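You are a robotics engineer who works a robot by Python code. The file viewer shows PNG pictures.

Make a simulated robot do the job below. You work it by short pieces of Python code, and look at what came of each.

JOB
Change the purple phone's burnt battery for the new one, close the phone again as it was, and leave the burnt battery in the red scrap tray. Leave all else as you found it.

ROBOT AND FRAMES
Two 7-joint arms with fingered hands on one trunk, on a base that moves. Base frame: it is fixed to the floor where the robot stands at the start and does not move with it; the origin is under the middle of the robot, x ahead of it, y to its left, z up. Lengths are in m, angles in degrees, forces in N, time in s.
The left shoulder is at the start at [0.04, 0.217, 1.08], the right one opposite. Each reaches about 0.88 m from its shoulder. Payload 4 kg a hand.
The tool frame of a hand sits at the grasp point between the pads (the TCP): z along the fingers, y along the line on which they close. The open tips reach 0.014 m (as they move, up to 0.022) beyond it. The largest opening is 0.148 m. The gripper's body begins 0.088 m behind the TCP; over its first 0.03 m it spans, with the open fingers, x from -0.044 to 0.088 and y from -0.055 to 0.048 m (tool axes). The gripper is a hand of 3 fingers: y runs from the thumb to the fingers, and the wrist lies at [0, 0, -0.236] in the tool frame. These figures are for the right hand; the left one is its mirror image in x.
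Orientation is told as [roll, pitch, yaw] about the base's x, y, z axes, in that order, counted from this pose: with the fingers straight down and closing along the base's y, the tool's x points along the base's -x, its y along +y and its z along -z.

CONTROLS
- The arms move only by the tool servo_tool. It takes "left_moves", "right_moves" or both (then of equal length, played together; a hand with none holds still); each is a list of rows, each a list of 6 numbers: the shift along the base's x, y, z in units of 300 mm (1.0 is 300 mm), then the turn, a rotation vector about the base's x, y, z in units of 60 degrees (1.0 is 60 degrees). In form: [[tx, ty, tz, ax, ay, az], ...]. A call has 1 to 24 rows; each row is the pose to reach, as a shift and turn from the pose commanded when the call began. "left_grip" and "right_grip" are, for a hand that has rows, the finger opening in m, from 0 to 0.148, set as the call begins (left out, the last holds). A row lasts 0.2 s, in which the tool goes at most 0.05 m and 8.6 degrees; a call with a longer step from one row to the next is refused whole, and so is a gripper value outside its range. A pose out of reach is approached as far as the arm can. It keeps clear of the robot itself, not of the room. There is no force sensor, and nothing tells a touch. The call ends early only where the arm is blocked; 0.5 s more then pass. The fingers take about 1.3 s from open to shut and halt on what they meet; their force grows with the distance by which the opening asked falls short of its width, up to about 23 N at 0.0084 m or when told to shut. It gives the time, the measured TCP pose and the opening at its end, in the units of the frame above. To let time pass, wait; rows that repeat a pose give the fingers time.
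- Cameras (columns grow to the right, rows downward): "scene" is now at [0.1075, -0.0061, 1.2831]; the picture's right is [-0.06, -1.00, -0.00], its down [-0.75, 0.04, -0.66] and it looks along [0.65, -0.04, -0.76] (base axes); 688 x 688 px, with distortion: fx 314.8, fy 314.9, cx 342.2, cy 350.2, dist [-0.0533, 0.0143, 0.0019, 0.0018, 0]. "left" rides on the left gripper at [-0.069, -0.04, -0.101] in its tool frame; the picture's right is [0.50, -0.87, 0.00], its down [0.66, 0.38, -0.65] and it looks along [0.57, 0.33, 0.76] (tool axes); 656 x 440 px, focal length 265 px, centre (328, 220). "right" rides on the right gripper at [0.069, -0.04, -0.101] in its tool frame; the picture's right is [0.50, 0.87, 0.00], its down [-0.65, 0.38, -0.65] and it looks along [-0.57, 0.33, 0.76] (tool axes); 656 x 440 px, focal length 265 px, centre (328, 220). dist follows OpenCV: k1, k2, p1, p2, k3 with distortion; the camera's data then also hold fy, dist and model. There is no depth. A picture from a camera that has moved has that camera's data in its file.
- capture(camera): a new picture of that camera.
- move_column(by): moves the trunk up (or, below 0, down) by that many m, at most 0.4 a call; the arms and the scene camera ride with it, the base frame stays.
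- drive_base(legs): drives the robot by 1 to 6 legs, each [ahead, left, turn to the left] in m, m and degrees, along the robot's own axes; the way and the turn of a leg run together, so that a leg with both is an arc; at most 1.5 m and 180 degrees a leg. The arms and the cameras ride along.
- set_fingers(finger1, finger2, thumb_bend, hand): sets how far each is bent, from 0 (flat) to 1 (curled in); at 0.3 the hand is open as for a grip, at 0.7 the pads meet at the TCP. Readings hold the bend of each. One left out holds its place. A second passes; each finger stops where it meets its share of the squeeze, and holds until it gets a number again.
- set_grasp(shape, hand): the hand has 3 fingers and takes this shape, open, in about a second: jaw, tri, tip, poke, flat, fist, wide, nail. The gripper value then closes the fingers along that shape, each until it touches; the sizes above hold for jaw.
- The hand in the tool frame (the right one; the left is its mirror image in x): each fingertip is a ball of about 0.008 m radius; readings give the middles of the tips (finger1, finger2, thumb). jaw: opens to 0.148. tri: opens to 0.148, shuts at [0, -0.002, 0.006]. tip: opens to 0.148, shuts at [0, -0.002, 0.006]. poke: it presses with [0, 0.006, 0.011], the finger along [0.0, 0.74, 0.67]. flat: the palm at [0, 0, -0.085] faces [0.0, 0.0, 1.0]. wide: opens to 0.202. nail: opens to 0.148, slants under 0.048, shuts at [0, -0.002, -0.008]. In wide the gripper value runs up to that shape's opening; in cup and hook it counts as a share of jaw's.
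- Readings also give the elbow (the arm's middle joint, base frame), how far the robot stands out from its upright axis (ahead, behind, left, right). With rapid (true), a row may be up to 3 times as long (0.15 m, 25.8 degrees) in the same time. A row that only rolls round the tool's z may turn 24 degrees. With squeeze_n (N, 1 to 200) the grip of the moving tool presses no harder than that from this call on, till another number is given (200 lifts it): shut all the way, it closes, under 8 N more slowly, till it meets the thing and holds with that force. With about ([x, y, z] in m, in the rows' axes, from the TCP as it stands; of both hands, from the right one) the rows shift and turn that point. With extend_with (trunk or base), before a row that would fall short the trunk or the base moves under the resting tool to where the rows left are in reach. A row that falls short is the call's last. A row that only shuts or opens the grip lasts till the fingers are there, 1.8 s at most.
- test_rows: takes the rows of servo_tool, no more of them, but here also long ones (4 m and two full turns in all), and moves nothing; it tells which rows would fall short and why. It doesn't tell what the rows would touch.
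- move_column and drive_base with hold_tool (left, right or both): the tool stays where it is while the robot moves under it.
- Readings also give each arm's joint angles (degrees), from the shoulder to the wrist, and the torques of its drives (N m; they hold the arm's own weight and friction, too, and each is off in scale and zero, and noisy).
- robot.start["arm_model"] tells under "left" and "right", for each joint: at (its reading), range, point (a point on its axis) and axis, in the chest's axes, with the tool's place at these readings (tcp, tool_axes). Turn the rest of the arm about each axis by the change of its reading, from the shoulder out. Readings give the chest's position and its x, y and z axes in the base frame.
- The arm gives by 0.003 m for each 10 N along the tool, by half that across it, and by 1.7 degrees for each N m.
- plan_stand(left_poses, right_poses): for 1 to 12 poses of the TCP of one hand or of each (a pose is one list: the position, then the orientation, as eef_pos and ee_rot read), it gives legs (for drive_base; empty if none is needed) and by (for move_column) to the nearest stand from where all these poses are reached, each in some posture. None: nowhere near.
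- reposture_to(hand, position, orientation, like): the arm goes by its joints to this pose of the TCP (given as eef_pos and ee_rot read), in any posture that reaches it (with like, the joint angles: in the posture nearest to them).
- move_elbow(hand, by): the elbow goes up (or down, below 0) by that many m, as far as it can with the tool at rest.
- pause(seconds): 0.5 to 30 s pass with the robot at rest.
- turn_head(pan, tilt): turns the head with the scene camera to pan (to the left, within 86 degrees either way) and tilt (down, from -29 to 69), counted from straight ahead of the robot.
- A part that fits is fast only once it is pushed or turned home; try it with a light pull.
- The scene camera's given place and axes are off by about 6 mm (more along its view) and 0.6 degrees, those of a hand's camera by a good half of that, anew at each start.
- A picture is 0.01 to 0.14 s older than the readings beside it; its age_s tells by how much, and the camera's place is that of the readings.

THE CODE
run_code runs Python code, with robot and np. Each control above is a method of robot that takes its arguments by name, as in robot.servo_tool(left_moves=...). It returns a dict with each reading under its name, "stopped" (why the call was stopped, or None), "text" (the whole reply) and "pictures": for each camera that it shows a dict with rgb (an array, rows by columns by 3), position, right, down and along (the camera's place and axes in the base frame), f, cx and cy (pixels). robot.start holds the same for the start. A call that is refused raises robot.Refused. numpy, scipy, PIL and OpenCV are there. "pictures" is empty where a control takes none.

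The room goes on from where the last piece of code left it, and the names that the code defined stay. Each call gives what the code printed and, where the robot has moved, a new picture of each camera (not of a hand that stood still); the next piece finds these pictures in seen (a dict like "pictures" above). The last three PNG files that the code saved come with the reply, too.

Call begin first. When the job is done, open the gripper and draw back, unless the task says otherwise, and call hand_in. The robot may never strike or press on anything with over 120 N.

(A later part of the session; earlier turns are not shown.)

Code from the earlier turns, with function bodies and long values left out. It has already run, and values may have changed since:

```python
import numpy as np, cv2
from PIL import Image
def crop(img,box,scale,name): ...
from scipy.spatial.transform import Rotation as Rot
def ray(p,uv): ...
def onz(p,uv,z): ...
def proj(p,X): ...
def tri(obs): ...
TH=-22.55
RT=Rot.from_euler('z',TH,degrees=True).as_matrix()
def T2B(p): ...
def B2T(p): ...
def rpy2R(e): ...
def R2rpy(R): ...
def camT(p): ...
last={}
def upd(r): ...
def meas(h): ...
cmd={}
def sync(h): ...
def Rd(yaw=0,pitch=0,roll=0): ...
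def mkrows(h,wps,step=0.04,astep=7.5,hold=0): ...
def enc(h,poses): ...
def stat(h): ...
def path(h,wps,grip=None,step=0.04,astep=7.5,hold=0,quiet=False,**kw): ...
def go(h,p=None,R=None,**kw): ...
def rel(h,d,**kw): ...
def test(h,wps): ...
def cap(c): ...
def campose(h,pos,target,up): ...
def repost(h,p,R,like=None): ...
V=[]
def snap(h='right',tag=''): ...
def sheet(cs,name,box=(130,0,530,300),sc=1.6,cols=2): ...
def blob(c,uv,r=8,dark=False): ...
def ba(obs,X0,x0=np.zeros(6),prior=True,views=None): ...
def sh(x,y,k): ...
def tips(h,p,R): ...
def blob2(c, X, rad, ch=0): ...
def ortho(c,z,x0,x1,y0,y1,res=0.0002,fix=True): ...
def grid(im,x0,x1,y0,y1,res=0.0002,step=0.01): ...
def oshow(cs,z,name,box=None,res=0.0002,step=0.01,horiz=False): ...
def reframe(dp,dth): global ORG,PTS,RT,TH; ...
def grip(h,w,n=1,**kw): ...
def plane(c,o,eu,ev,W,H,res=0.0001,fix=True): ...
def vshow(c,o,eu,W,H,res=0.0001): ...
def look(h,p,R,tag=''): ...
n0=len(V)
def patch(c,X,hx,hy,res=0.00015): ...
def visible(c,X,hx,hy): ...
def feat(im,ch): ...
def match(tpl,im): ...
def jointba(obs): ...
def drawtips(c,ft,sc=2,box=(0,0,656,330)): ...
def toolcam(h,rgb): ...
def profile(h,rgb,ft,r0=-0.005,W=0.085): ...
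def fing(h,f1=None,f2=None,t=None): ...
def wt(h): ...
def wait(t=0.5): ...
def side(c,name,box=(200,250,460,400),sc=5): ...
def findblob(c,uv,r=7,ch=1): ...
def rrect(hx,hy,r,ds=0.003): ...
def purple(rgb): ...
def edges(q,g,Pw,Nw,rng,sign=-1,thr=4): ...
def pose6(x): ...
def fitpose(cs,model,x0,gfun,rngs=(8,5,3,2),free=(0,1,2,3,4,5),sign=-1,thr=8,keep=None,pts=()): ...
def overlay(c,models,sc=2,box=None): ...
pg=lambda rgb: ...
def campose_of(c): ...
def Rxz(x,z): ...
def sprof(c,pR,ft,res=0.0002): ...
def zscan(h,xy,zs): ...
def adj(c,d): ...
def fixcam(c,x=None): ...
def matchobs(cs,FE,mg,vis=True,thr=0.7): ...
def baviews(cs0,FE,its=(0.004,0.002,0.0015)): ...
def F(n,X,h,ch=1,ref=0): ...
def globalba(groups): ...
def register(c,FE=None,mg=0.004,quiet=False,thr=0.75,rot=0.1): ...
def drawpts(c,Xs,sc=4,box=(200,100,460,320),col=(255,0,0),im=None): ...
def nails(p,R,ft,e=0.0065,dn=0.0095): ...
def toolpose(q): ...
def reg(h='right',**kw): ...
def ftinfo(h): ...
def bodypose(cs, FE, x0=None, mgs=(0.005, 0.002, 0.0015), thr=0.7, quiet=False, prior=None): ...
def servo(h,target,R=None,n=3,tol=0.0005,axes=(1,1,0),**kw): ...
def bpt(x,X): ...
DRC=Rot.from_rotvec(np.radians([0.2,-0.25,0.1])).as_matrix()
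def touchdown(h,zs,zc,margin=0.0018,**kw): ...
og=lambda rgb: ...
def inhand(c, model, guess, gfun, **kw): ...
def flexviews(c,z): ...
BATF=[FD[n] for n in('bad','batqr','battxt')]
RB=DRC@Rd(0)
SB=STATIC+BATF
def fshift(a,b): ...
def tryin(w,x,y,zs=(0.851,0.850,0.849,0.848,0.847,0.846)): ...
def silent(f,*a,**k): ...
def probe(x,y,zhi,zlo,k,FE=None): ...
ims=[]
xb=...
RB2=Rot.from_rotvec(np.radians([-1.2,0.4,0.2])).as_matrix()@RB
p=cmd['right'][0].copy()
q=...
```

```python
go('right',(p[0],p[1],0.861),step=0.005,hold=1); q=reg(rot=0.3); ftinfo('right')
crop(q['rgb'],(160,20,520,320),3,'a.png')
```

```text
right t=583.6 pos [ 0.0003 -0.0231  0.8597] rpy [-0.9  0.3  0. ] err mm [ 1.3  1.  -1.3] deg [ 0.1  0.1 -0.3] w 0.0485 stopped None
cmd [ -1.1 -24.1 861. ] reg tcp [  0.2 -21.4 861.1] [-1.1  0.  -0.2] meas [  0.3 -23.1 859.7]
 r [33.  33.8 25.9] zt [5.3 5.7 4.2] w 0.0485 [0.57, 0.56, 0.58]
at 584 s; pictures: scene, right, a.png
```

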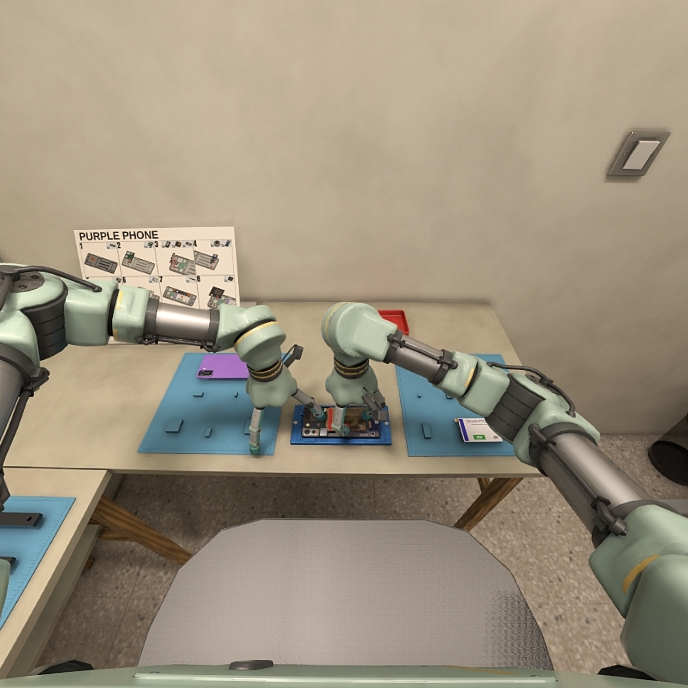

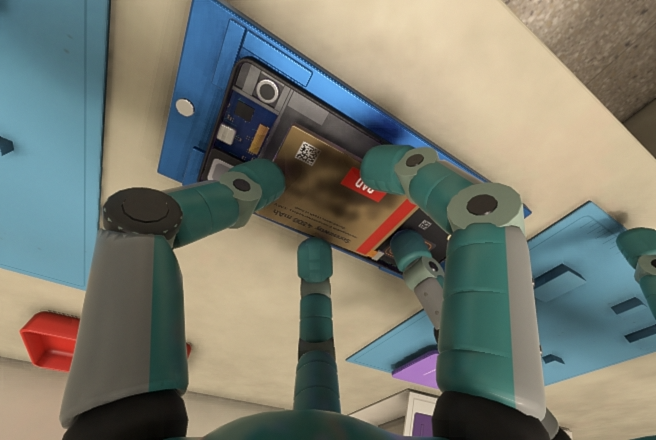

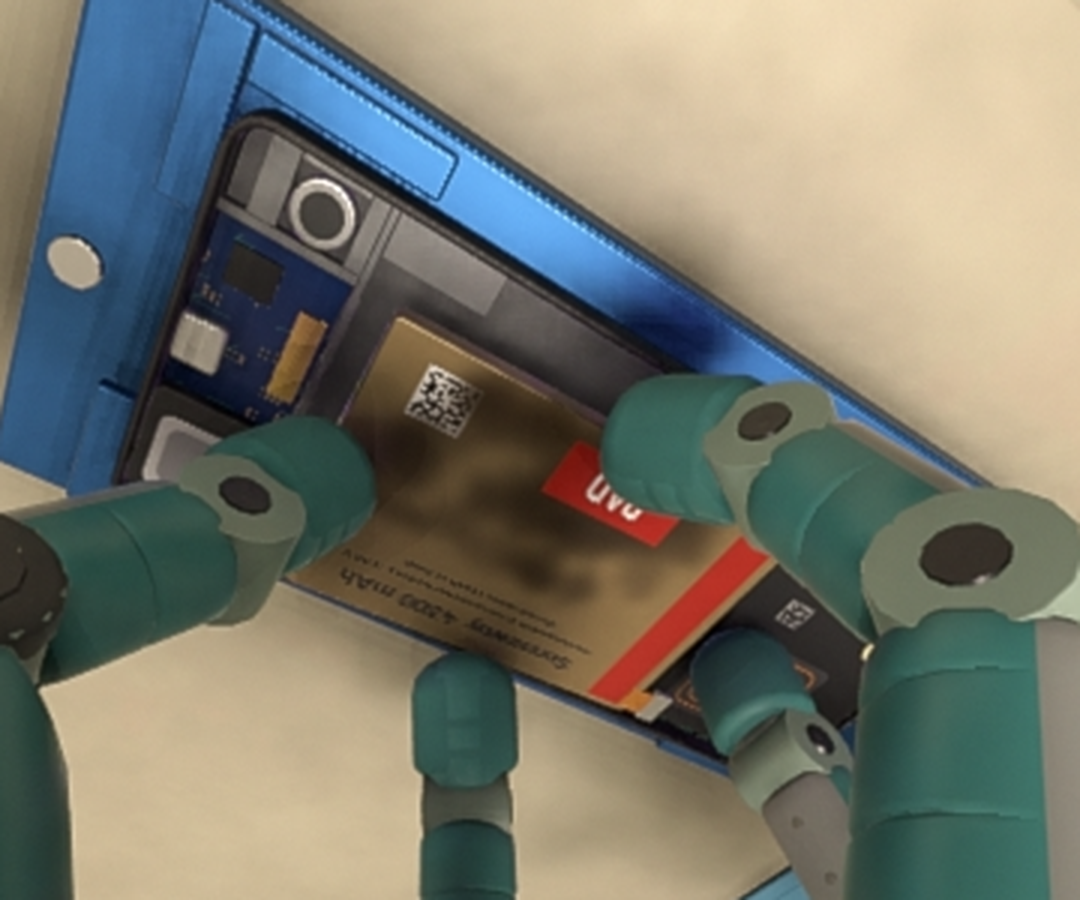

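```python
go('right',(p[0],p[1]-0.006,0.88),step=0.007,squeeze_n=8); ftinfo('right')
go('left',(0.006,0.128,0.856),step=0.005,quiet=True); go('left',(-0.03,0.28,0.95)); ftinfo('right')
sc3=cap('scene')
for uv in((353,311),(404,311),(410,333),(355,333)): print(onz(sc3,uv,0.84))
obs_=[(sc3,(353,311)),(V[n0+4],(453,284))]
print(tri([(fixcam(V[n0+4]),(453,284)),(sc3,(355,333))]),tri([(fixcam(V[n0+4]),(353,281)),(sc3,(410,333))]))
test('right',[((0.15,-0.1,0.89),RB2),((0.328,-0.125,0.89),RB2)])
print(robot.plan_stand(right_poses=[list(map(float,np.r_[T2B((0.328,-0.125,z)),R2rpy(RT@RB2)])) for z in(0.85,0.9)])['text'])
print(last['stands out'],B2T(np.r_[last['robot x, y, heading'][:2],0]))
```

```text
right t=584.8 pos [-0.0005 -0.0311  0.8788] rpy [-0.9  0.2  0.1] err mm [ 0.6 -1.  -1.2] deg [ 0.1  0.  -0.3] w 0.0469 stopped None
 r [32.6 32.3 26.1] zt [6.1 6.3 5.6] w 0.0469 [0.57, 0.56, 0.59]
left t=587.6 pos [-0.0304  0.2783  0.9493] rpy [-0.2  0.   0.1] err mm [-0.4 -1.7 -0.7] deg [-0.2 -0.   0.1] w 0.1479 stopped None
 r [32.6 32.3 26.1] zt [6.1 6.3 5.6] w 0.047 [0.57, 0.56, 0.59]
[ 0.3696 -0.0405  0.84  ]
[ 0.3688 -0.1906  0.84  ]
[ 0.2725 -0.1926  0.84  ]
[ 0.2734 -0.0428  0.84  ]
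(array([ 0.261 , -0.0415,  0.8356]), [array([-1.1,  8. ]), array([-0.3,  4.3])]) (array([ 0.2658, -0.1906,  0.839 ]), [array([-1.1,  3.7]), array([-0.4,  2. ])])
right hand would fall short: row 2 (row 2: the arm is stretched; short by 0.136 m and 0.0 degrees; no clear posture reaches the last pose from here; it does with the base 0.2 m ahead and 0.0 to the left; with extend_with the robot looks for a place from which the rows are in reach)
right fingertips at the last pose, as now bent (base frame): [[0.973, -0.345, 0.884], [1.029, -0.367, 0.884], [0.986, -0.394, 0.886]]
legs: [[0.15, 0.075, 0.0], [0.0, 0.0, 30.0]]
by: -0.2
[0.541, 0.276, 0.57, 0.34] [-0.4734 -0.0014  0.    ]
at 588 s; pictures: scene, right, left
```

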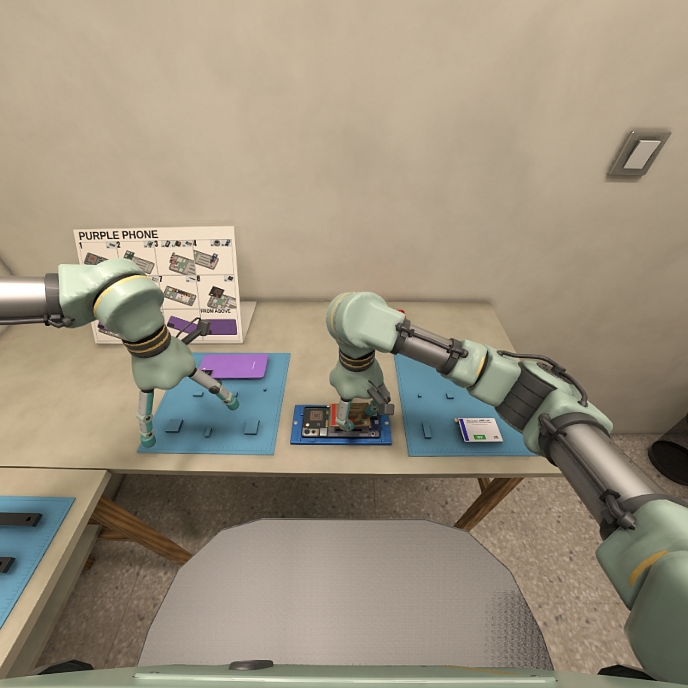

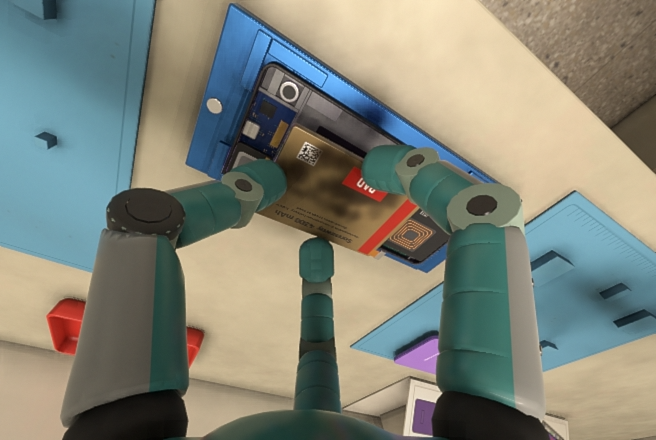

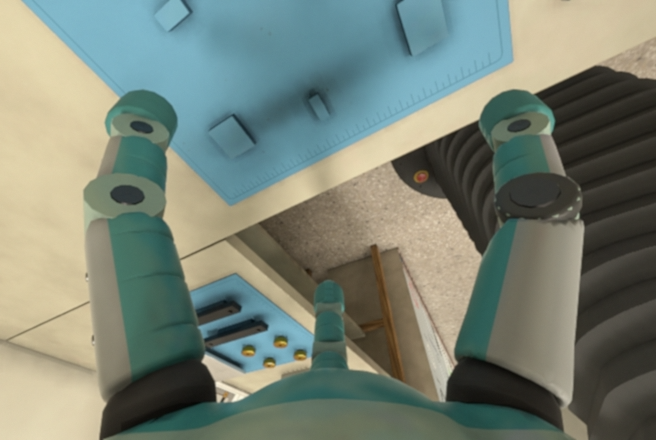

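```python
def ringim(c):
    q=fixcam(c) if 'hand' in c else c; im=c['rgb'].copy(); a=np.linspace(0,2*np.pi,90)
    for R_,z,col in((0.15,0.8,(255,255,0)),(0.15,0.65,(255,255,0)),(0.15,0.5,(255,255,0)),(0.276,0.2,(0,255,0))):
        X=np.stack([-0.4734+R_*np.cos(a),R_*np.sin(a),0*a+z],1); ok=(X-q['position'])@q['along']>0.05
        for u,v in proj(q,X[ok]):
            if abs(u)<3000 and abs(v)<3000: cv2.circle(im,(int(u),int(v)),1,col,-1)
    return im
Image.fromarray(np.vstack([np.hstack([ringim(V[5]),ringim(V[9])]),np.hstack([ringim(V[22]),ringim(camT(seen['left']))])])).save('a.png')
s0=robot.start['pictures']; 
crop(s0['scene']['rgb'],(160,280,620,480),3,'b.png')
```

```text
at 588 s; pictures: a.png, b.png
```

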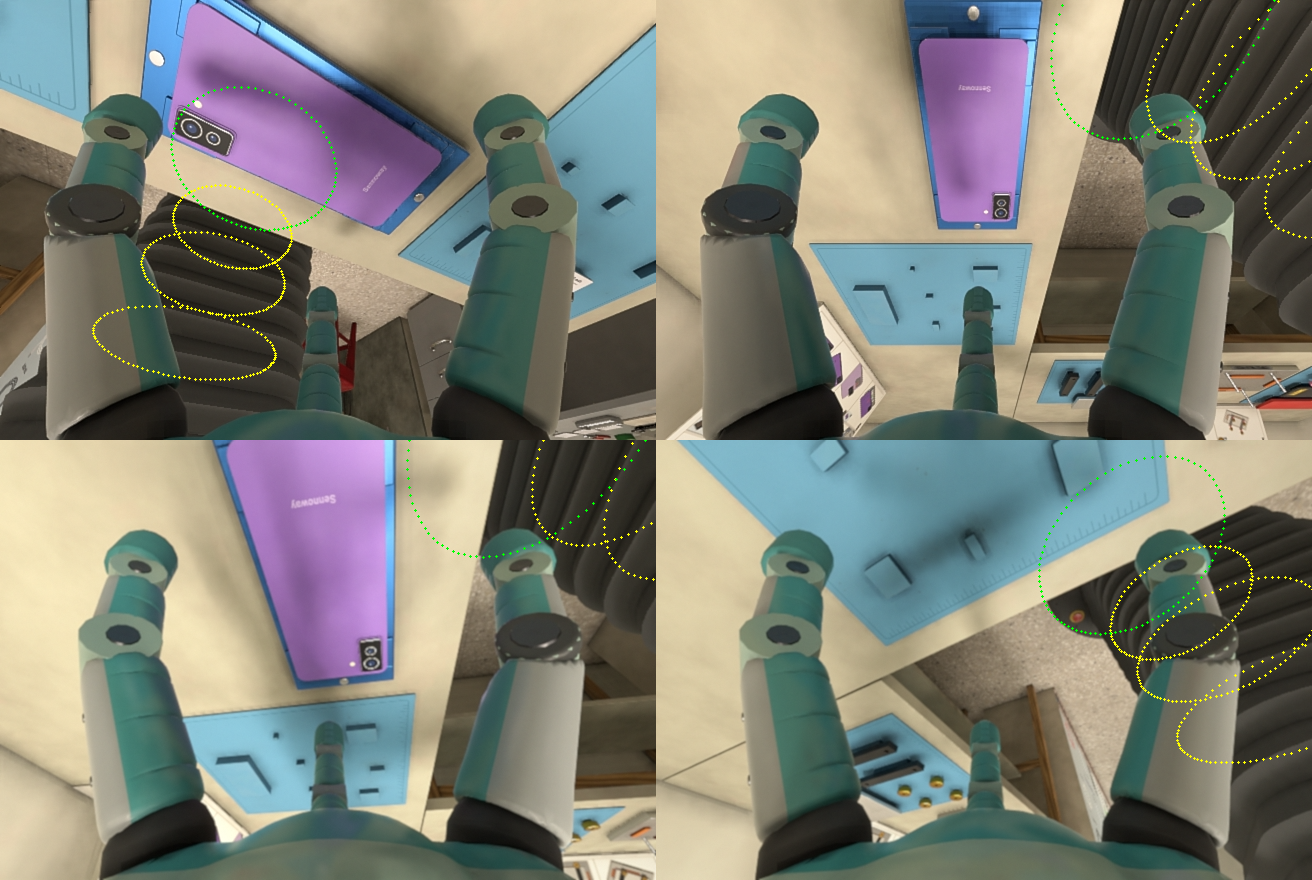

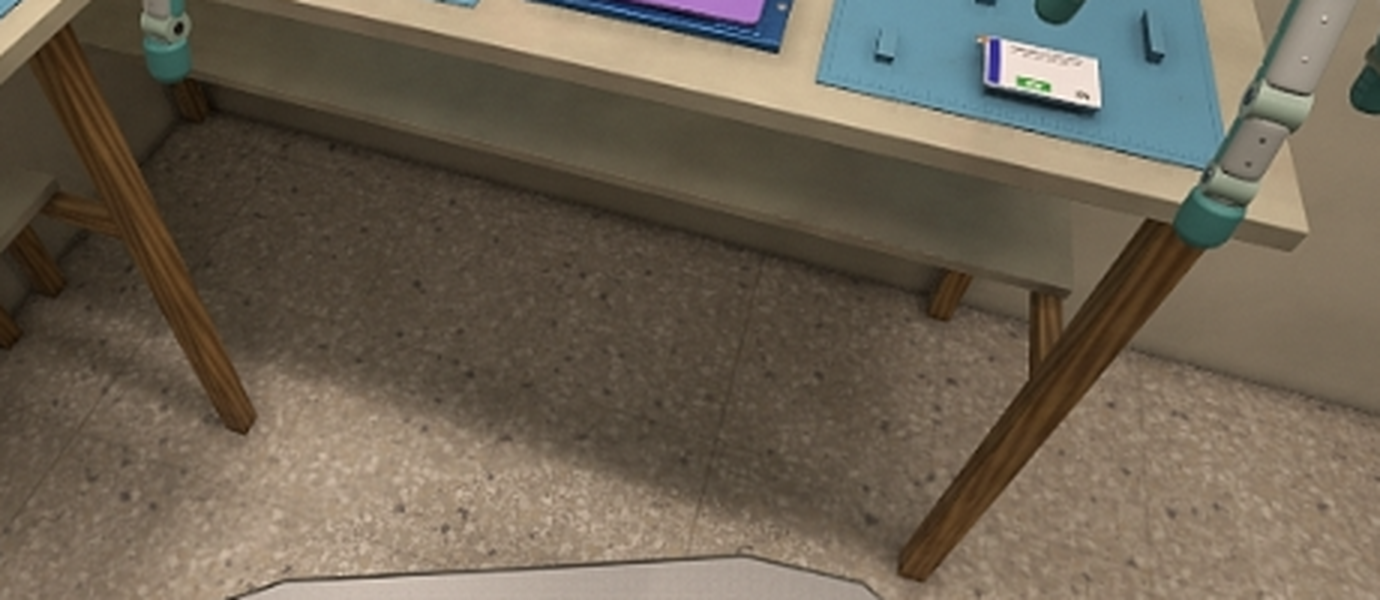

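```python
go('right',(0.04,-0.11,0.885),step=0.015)
def drive(legs):
    old={h:(meas(h),cmd[h]) for h in cmd}
    r=upd(robot.drive_base(legs=legs)); wait(0.5); print(r['stopped'],B2T(np.r_[last['robot x, y, heading'][:2],0]),last['robot x, y, heading'][2]-TH)
    for h in cmd: sync(h)
drive([[0.115,0,0]]); stat('right'); ftinfo('right')
RT_=cmd['right'][1]
test('right',[((0.25,-0.122,0.885),RT_),((0.312,-0.122,0.885),RT_),((0.312,-0.122,0.845),RT_)])
```

```text
right t=589.3 pos [ 0.0413 -0.1117  0.8851] rpy [-0.9  0.3 -0.1] err mm [ 1.3 -1.7  0.1] deg [ 0.1  0.1 -0.4] w 0.047 stopped None
None [-0.3604 -0.0026  0.    ] -0.3500000000000014
right t=591.7 pos [ 0.156  -0.112   0.8852] rpy [-1.1  0.3 -0.2] err mm [0. 0. 0.] deg [0. 0. 0.] w 0.047 stopped None
 r [32.6 32.3 26.1] zt [6.1 6.3 5.6] w 0.047 [0.57, 0.56, 0.59]
right hand would fall short: row 3 (row 3: the arm is stretched; short by 0.042 m and 0.0 degrees; the last pose is in reach with the trunk moved by -0.05 m; with extend_with the robot looks for a place from which the rows are in reach)
right fingertips at the last pose, as now bent (base frame): [[0.96, -0.336, 0.839], [1.016, -0.358, 0.839], [0.973, -0.385, 0.841]]
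at 592 s; pictures: scene, right, left
```

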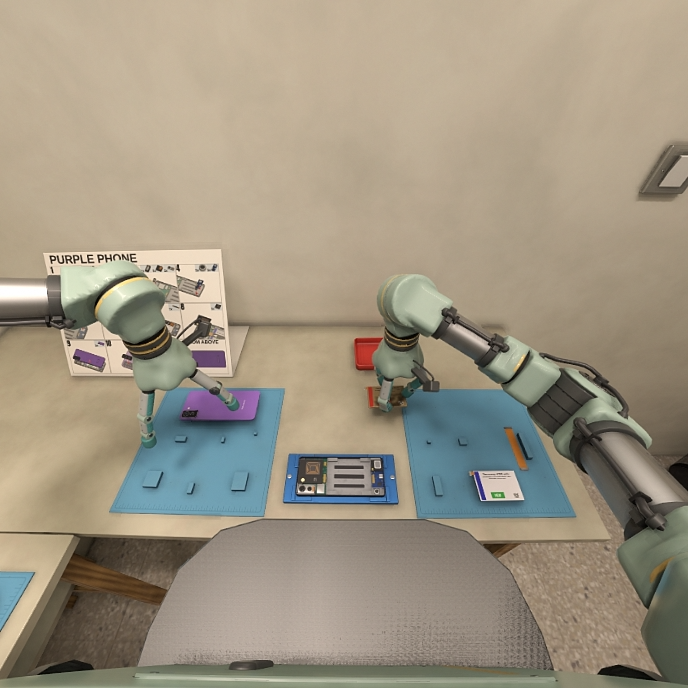

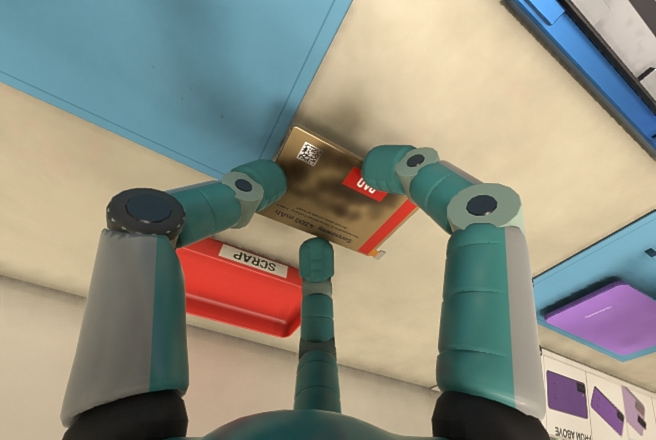

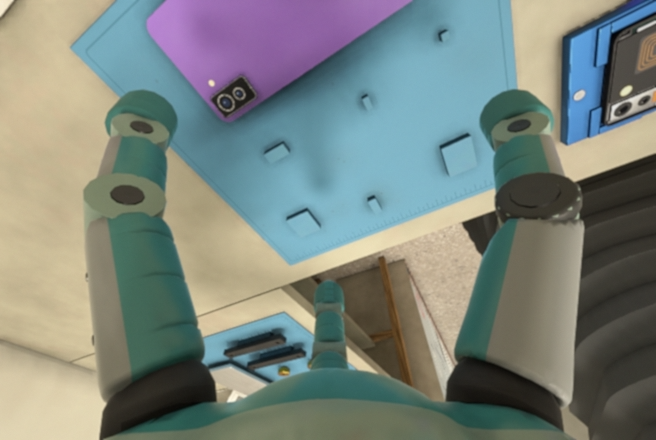

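```python
r=upd(robot.move_column(by=-0.08,hold_tool='both')); print(r['stopped'],r['chest position'],r['right_elbow'],r['left_elbow']); wait(); sync('left'); sync('right')
RT_=Rot.from_rotvec(np.radians([1.0,-2.5,0])).as_matrix()@cmd['right'][1]
test('right',[((0.25,-0.122,0.885),RT_),((0.315,-0.122,0.885),RT_),((0.315,-0.122,0.843),RT_)])
c0=look('right',(0.24,-0.122,0.885),RT_)
c1=look('right',(0.312,-0.122,0.885),RT_); ftinfo('right')
oshow([c0,c1],0.84,'a.png',box=(0.24,0.40,-0.21,-0.02),res=0.0003,step=0.01,horiz=True)
```

```text
None [0.4088, -0.0041, 1.1277] [0.6257, -0.4527, 1.0454] [0.8267, 0.355, 1.2432]
every row is in reach
right fingertips at the last pose, as now bent (base frame): [[0.963, -0.337, 0.836], [1.019, -0.359, 0.838], [0.976, -0.386, 0.838]]
right t=595.7 pos [ 0.24   -0.1212  0.8842] rpy [-0.1 -2.3  0.1] err mm [ 0.   0.8 -0.8] deg [-0.  -0.1  0.2] w 0.0462 stopped None
right t=597.8 pos [ 0.3134 -0.1221  0.8833] rpy [-0.3 -2.2  0. ] err mm [ 1.4 -0.1 -1.7] deg [-0.2 -0.   0.2] w 0.046 stopped None
 r [32.6 32.3 25.7] zt [6.1 6.3 5.6] w 0.046 [0.57, 0.56, 0.59]
at 598 s; pictures: scene, right, a.png
```

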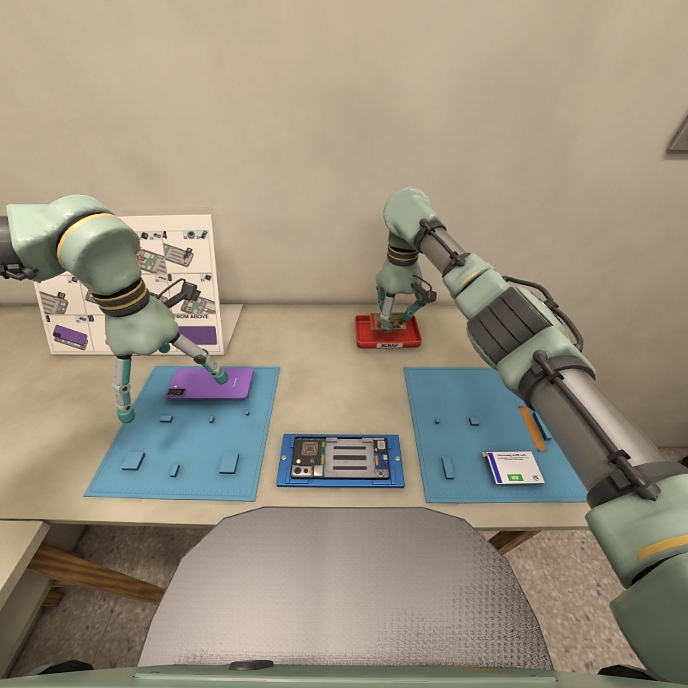

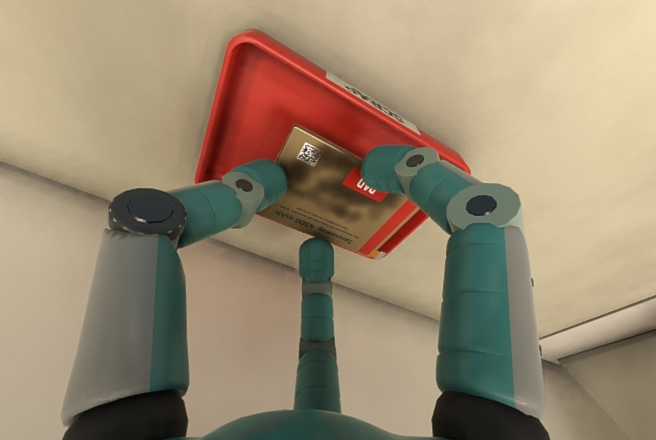

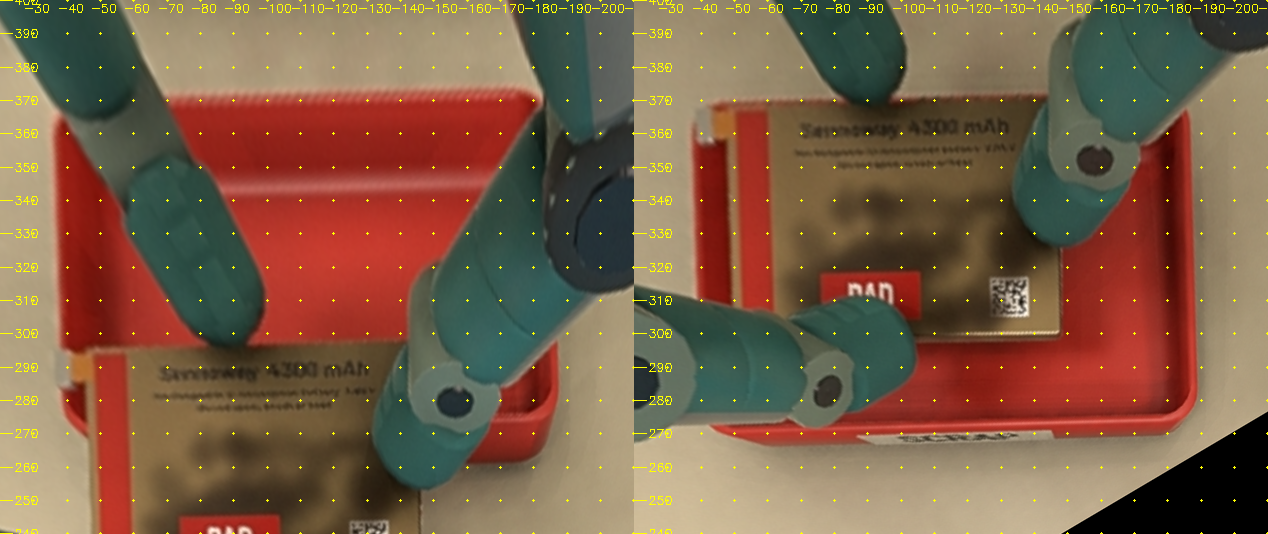

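```python
RT2=Rot.from_rotvec(np.radians([0,1.2,0.7])).as_matrix()@RT_
test('right',[((0.3205,-0.124,0.87),RT2),((0.3205,-0.124,0.84),RT2)])
go('right',(0.3205,-0.124,0.87),RT2,step=0.01)
go('right',(0.3205,-0.124,0.852),step=0.006,hold=1)
for z in(0.847,0.845,0.843,0.8415):
    go('right',(0.3205,-0.124,z),step=0.003,hold=1)
    if meas('right')[0][2]-z>0.0015: break
ftinfo('right')
```

```text
every row is in reach
right fingertips at the last pose, as now bent (base frame): [[0.967, -0.341, 0.833], [1.023, -0.363, 0.834], [0.981, -0.389, 0.835]]
right t=599.5 pos [ 0.3207 -0.1246  0.8679] rpy [-0.2 -1.1  0.5] err mm [ 0.2 -0.6 -2.1] deg [-0.1 -0.1  0. ] w 0.046 stopped None
right t=600.5 pos [ 0.3213 -0.1218  0.851 ] rpy [-0.2 -1.1  0.5] err mm [ 0.8  2.2 -1. ] deg [-0.1 -0.1  0. ] w 0.046 stopped None
right t=601.5 pos [ 0.32   -0.1233  0.8474] rpy [-0.3 -1.1  0.5] err mm [-0.5  0.7  0.4] deg [-0.2 -0.1  0. ] w 0.046 stopped None
right t=602.0 pos [ 0.3205 -0.1227  0.8442] rpy [-0.3 -1.1  0.5] err mm [-0.   1.3 -0.8] deg [-0.2 -0.1  0. ] w 0.046 stopped None
right t=602.5 pos [ 0.3219 -0.1229  0.8429] rpy [-0.2 -1.1  0.5] err mm [ 1.4  1.1 -0.1] deg [-0.1 -0.1  0. ] w 0.0445 stopped None
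right t=603.8 pos [ 0.3218 -0.1235  0.8425] rpy [ 0.  -1.1  0.5] err mm [1.3 0.5 1. ] deg [ 0.1 -0.1  0. ] w 0.0449 stopped None
 r [32.1 33.6 23. ] zt [4.9 6.  3.9] w 0.0449 [0.57, 0.56, 0.6]
at 604 s; pictures: scene, right
```

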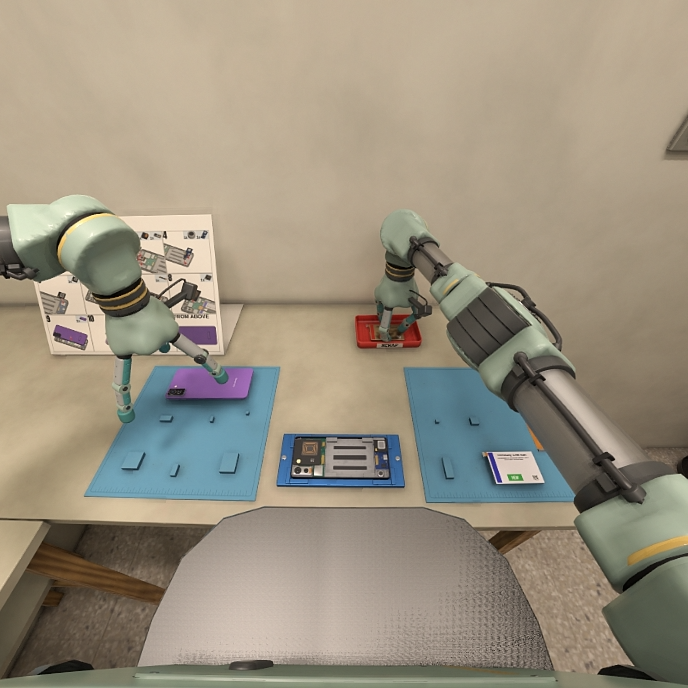

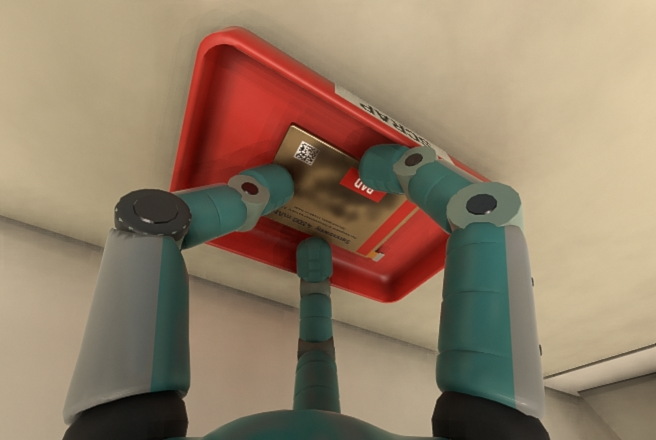

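```python
go('right',(0.3205,-0.124,0.843),quiet=True)
grip('right',0.055,2); wait(0.5); ftinfo('right')
go('right',(0.3205,-0.124,0.89),step=0.008); ctr=snap()
go('right',(0.17,-0.12,0.92))
r=upd(robot.move_column(by=0.08,hold_tool='both')); wait()
drive([[-0.10,0,0]]); stat('right'); stat('left')
crop(ctr['rgb'],(130,0,520,320),3,'a.png')
```

```text
r [34.6 36.4 34.5] zt [5.8 5.7 5.9] w 0.0556 [0.55, 0.55, 0.55]
right t=610.6 pos [ 0.3216 -0.1236  0.8881] rpy [-0.1 -1.   0.5] err mm [ 1.1  0.4 -1.9] deg [-0. -0.  0.] w 0.0556 stopped None
right t=613.0 pos [ 0.1687 -0.12    0.9222] rpy [ 0.  -1.   0.5] err mm [-1.3  0.   2.2] deg [ 0.1 -0.   0. ] w 0.0557 stopped None
None [-0.4581 -0.0004  0.    ] -0.4499999999999993
right t=617.9 pos [ 0.0718 -0.1189  0.9221] rpy [-0.1 -1.1  0.5] err mm [0. 0. 0.] deg [0. 0. 0.] w 0.0557 stopped None
left t=617.9 pos [-0.0139  0.2778  0.9474] rpy [-0.2  0.   0.1] err mm [0. 0. 0.] deg [0. 0. 0.] w 0.1479 stopped None
at 618 s; pictures: scene, right, left, a.png
```

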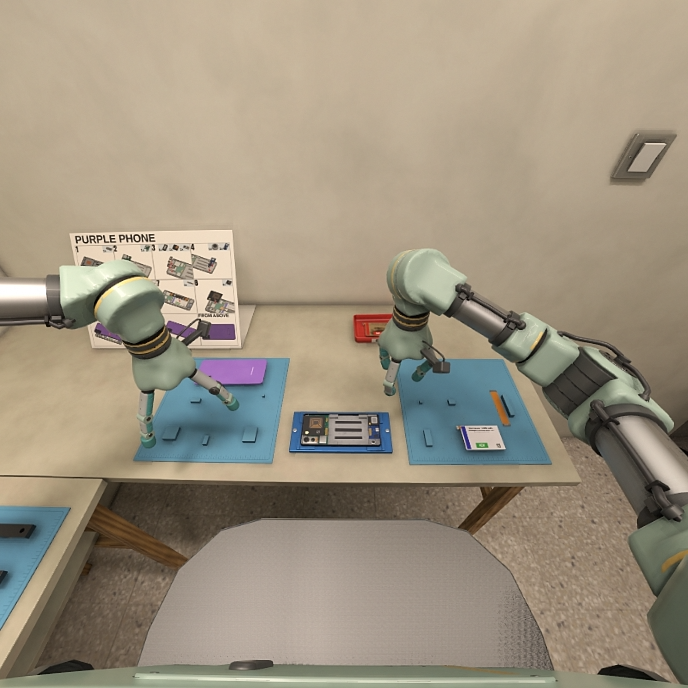

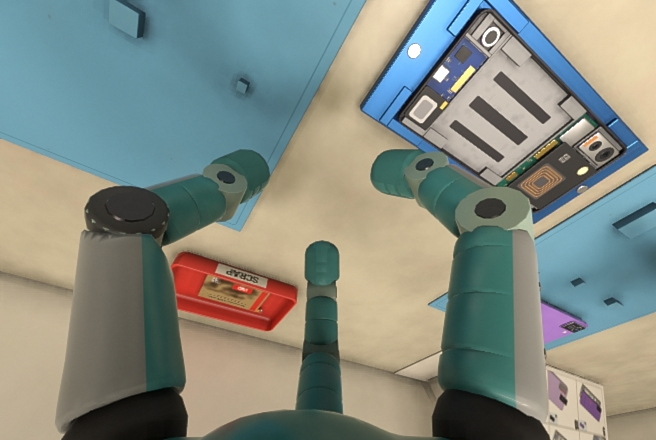

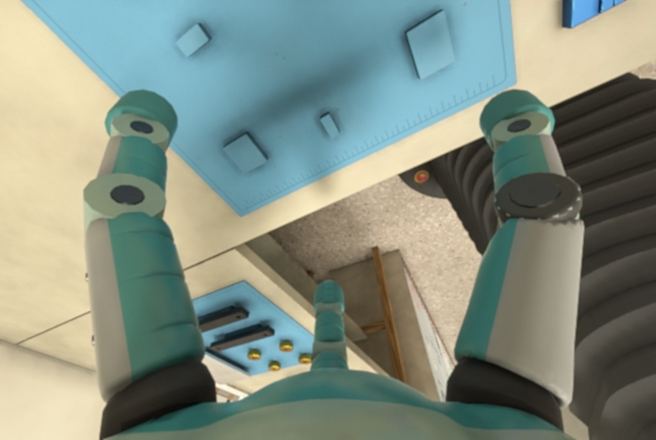

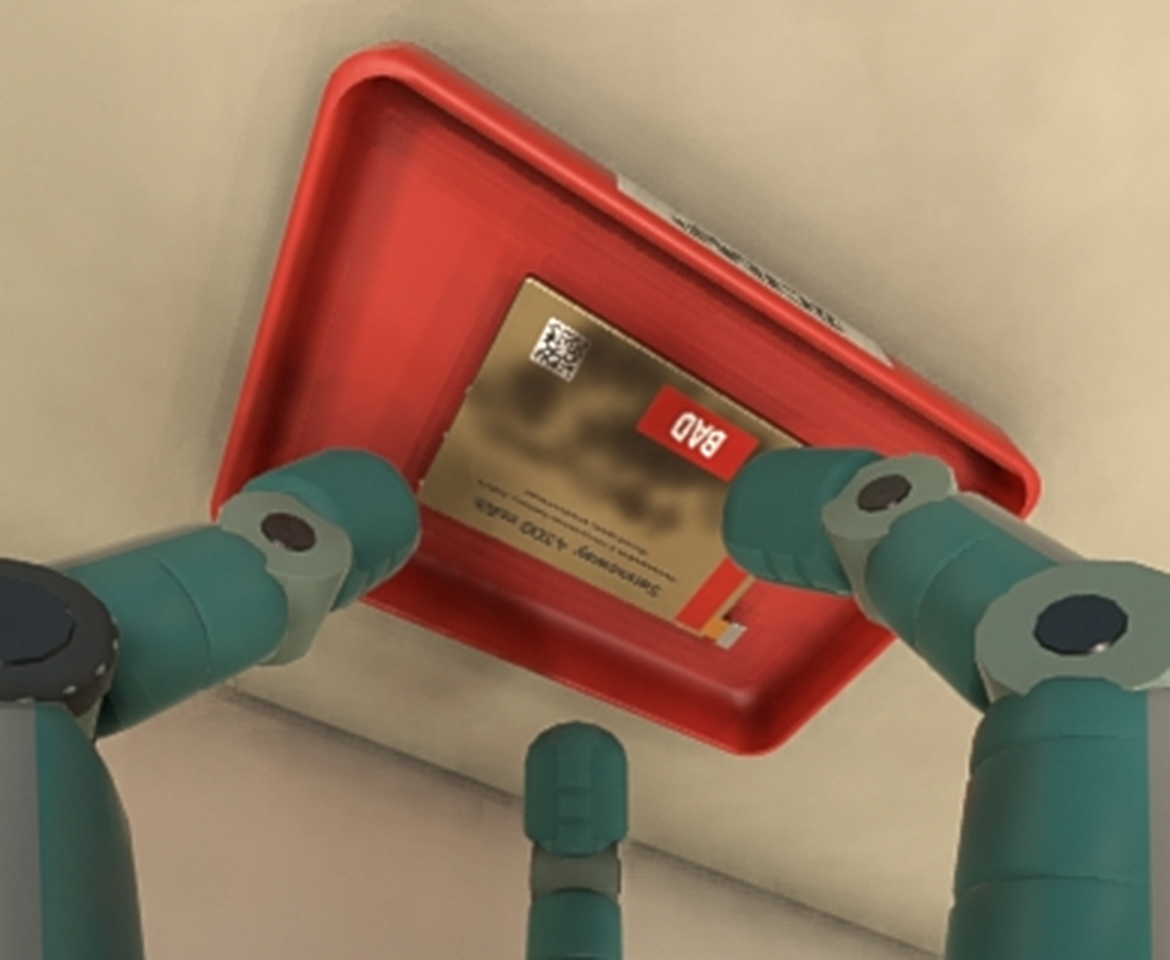

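```python
upd(robot.set_grasp(shape='jaw',hand='right')); QP=[]
for pos,yaw in(((0.0,-0.015,0.88),-15),((0.005,-0.01,0.88),150)):
    go('right',pos,Rd(yaw),quiet=True); wait(); QP.append(reg(rot=0.3))
oshow(QP,0.835,'a.png',box=(-0.045,0.045,-0.09,0.09),res=0.00014,step=0.005)
n4=len(V)
for yaw in(150,90,30,-25): look('right',(-0.022,-0.287,0.875),Rd(yaw),'newbat')
FN=[F('new',(-0.0405,-0.283,0.8336),(.0062,.0135),0,3),F('qr',(-0.0415,-0.317,0.8336),(.0055,.006),0,3),F('txt',(-0.004,-0.277,0.8336),(.0055,.012),0,0),F('txt2',(-0.004,-0.303,0.8336),(.0055,.012),0,0),F('stripe',(-0.044,-0.256,0.8336),(.0045,.0055),0,3)]
FN=FN[:4]
CN=baviews(V[n4:n4+4],FN,its=(0.004,0.002))
oshow([CN[0],CN[3]],FN[0]['X'][2],'b.png',box=(-0.06,0.015,-0.34,-0.23),res=0.00011,step=0.005)
```

```text
cmd [  0. -15. 880.] reg tcp [ -3.2 -13.  876.6] [ -0.3   0.  -15. ] meas [ -3.2 -13.9 876.1]
cmd [  5. -10. 880.] reg tcp [  4.9  -9.1 878.5] [  0.    0.5 149.8] meas [  5.9 -10.4 879.3]
right t=630.0 pos [-0.0233 -0.2859  0.8717] rpy [  0.1  -0.2 150. ] err mm [-1.3  1.1 -3.3] deg [ 0.   0.2 -0. ] w 0.1473 stopped None
right t=632.5 pos [-0.0214 -0.2882  0.8748] rpy [ 0.1  0.  90. ] err mm [ 0.6 -1.2 -0.2] deg [ 0.   0.1 -0. ] w 0.1473 stopped None
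right t=635.0 pos [-0.0223 -0.2871  0.875 ] rpy [ 0.3  0.1 29.8] err mm [-0.3 -0.1  0. ] deg [ 0.2  0.2 -0.3] w 0.1473 stopped None
right t=637.6 pos [-0.0224 -0.2858  0.8763] rpy [  0.1   0.2 -25. ] err mm [-0.4  1.2  1.3] deg [0.2 0.1 0. ] w 0.1473 stopped None
n 16 rms 0.04468191494966792
[[ 0.21 -0.46  0.07 -0.02 -0.02  0.03]
 [ 0.1   0.27  0.56  0.03  0.   -0.01]
 [-0.14  0.32 -0.25  0.    0.02  0.01]
 [-0.16 -0.14 -0.35 -0.    0.03 -0.01]]
new [ -41.  -283.2  833.9] 4
qr [ -42.  -317.   833.7] 4
txt [  -3.7 -277.5  833.9] 4
txt2 [  -3.7 -303.6  833.8] 4
at 638 s; pictures: scene, right, a.png, b.png
```

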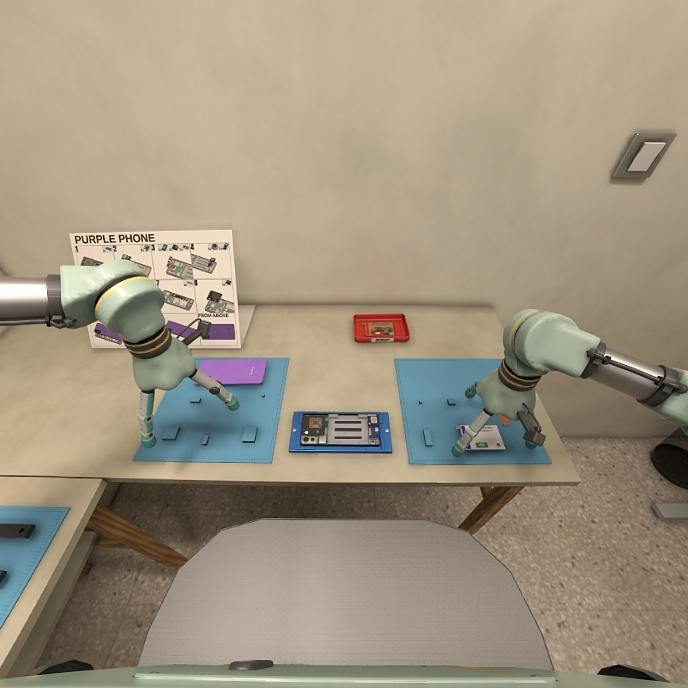

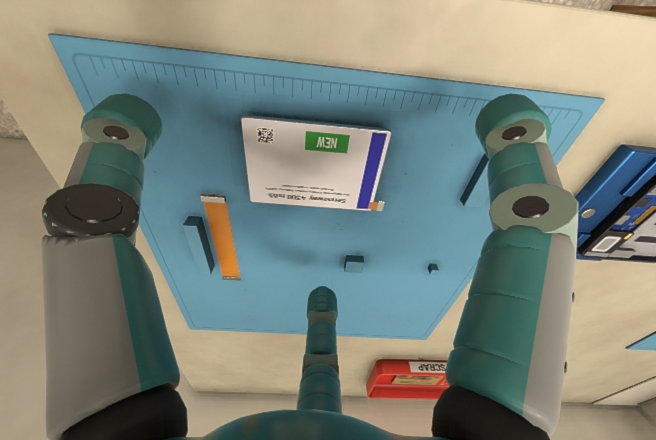

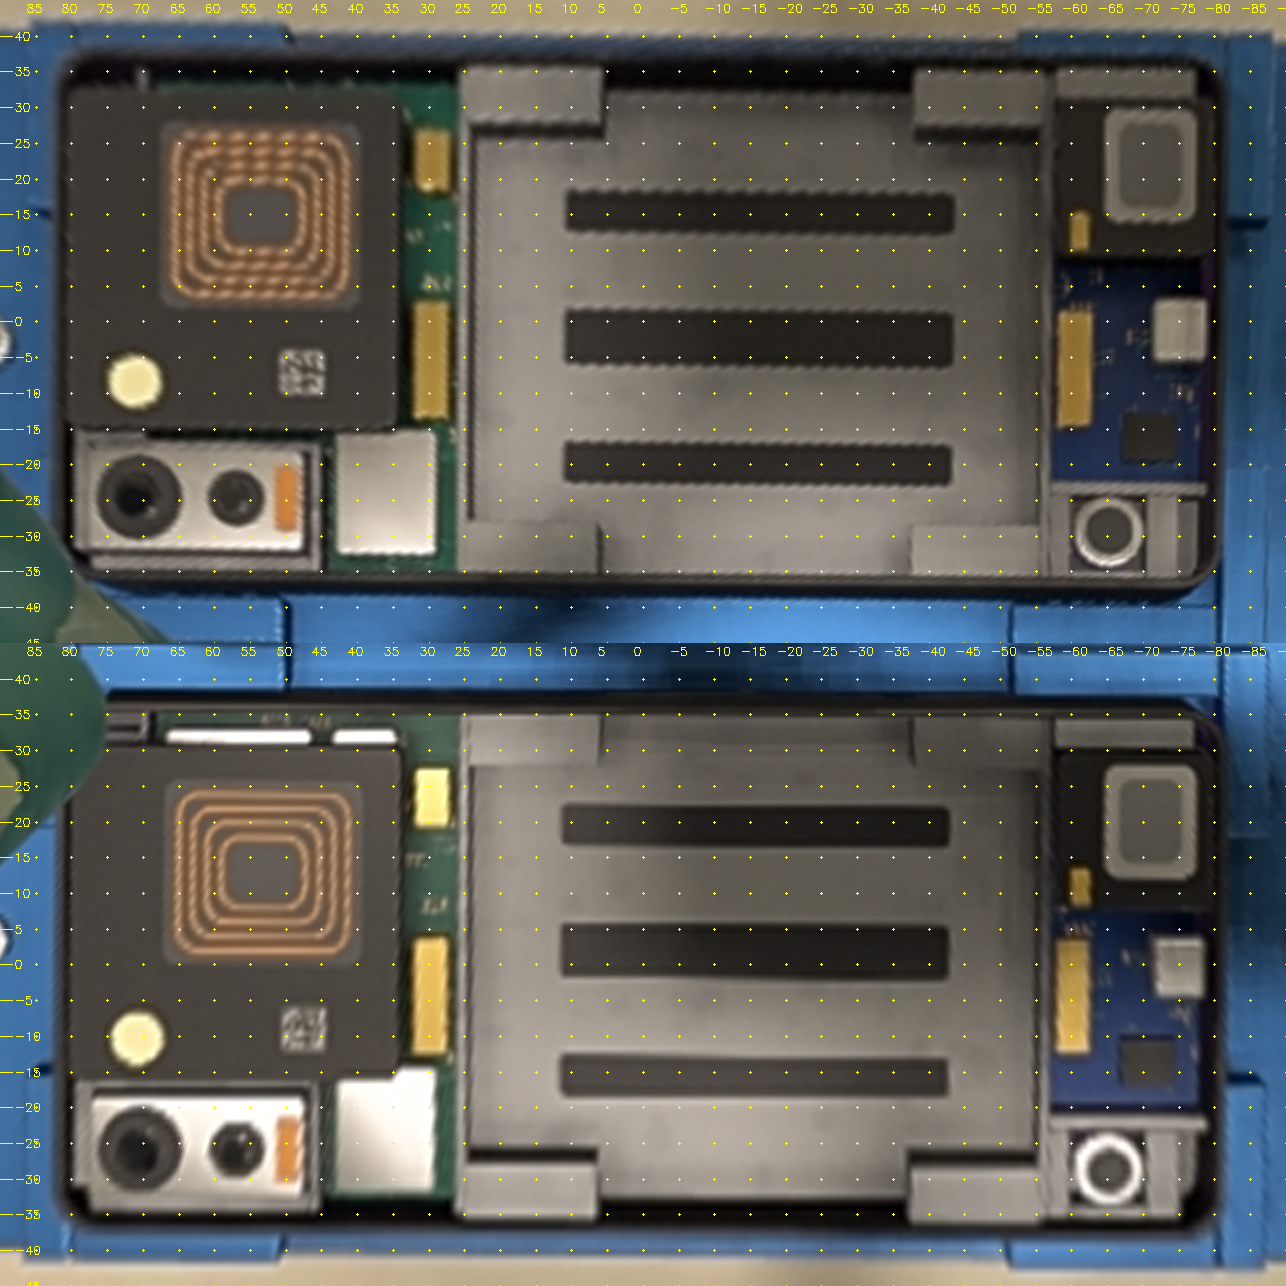

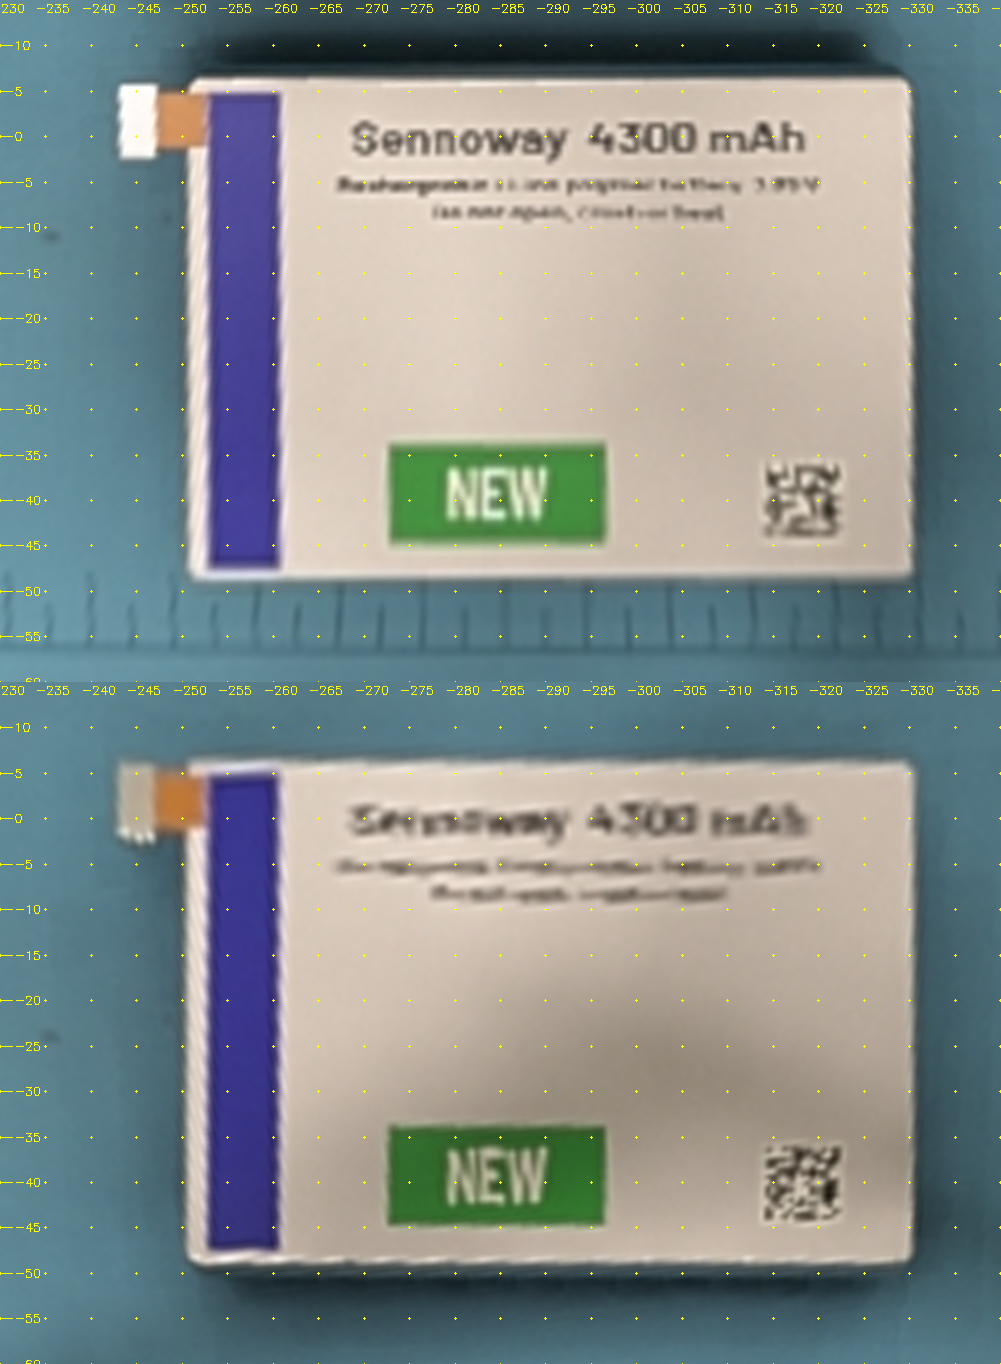

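```python
def freeze(FE,cs):
    for e in FE:
        k=int(round(0.003/0.00015)); hx,hy=e['h']
        e['tpl']=np.mean([feat(patch(c,e['X'],hx+0.003,hy+0.003),e['ch'])[k:-k,k:-k] for c in cs if visible(c,e['X'],hx,hy)],0).astype(np.float32)
FN+= [F('stripeN',(-0.0435,-0.2575,0.8338),(.0042,.0055),0),F('stripeF',(0.0015,-0.2585,0.8338),(.0042,.0045),0),F('newR',(-0.0393,-0.294,0.8338),(.0075,.0055),0)]
freeze(FN,[CN[0],CN[1],CN[2],CN[3]])
RN=DRC@Rd(0.1)
go('right',(-0.0212,-0.296,0.875),RN,grip=0.061,quiet=True); wait(1.5); ftinfo('right')
go('right',(-0.0212,-0.296,0.855),step=0.008,quiet=True,hold=1)
q=servo('right',(-0.0212,-0.296,0.855),FE=FN,rot=0.3,axes=(1,1,1))
q=servo('right',(-0.0212,-0.296,0.8483),FE=FN,rot=0.3,axes=(1,1,1),tol=0.0004,n=4); q=reg(FE=FN,rot=0.3)
print(np.round(tips('right',q['tcp'],q['R'])*1e3,1))
```

```text
r [38.6 38.  38.8] zt [5.4 5.6 6.1] w 0.0617 [0.54, 0.54, 0.54]
cmd [ -21.2 -296.   855. ] reg tcp [ -20.5 -297.1  854.5] [-0.   0.2 -0.1] meas [ -19.  -296.7  854.1]
cmd [ -21.9 -294.9  855.5] reg tcp [ -20.6 -295.4  855.3] [-0.1  0.2 -0.1] meas [ -20.9 -295.4  856.3]
cmd [ -22.6 -295.5  855.2] reg tcp [ -21.5 -296.2  856. ] [-0.   0.1 -0. ] meas [ -20.9 -296.   854.9]
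cmd [ -22.2 -295.3  854.2] reg tcp [ -21.5 -295.5  854.5] [ 0.1  0.2 -0.1] meas [ -21.8 -295.4  853.8]
cmd [ -21.9 -295.8  848. ] reg tcp [ -22.5 -296.6  847.8] [-0.1  0.1 -0. ] meas [ -22.6 -296.9  847.7]
cmd [ -20.6 -295.2  848.5] reg tcp [ -21.6 -294.7  848.6] [-0.1  0.1 -0.1] meas [ -21.  -295.4  847.7]
cmd [ -20.2 -296.5  848.2] reg tcp [ -21.4 -295.7  848.3] [-0.1  0.1 -0.1] meas [ -21.4 -294.8  848.3]
cmd [ -20.2 -296.5  848.2] reg tcp [ -21.4 -295.7  848.3] [-0.1  0.1 -0.1] meas [ -21.4 -294.8  848.3]
[[ -54.7 -276.2  842.9]
 [  11.7 -277.1  842.6]
 [ -22.3 -333.7  842.4]]
at 645 s; pictures: scene, right
```

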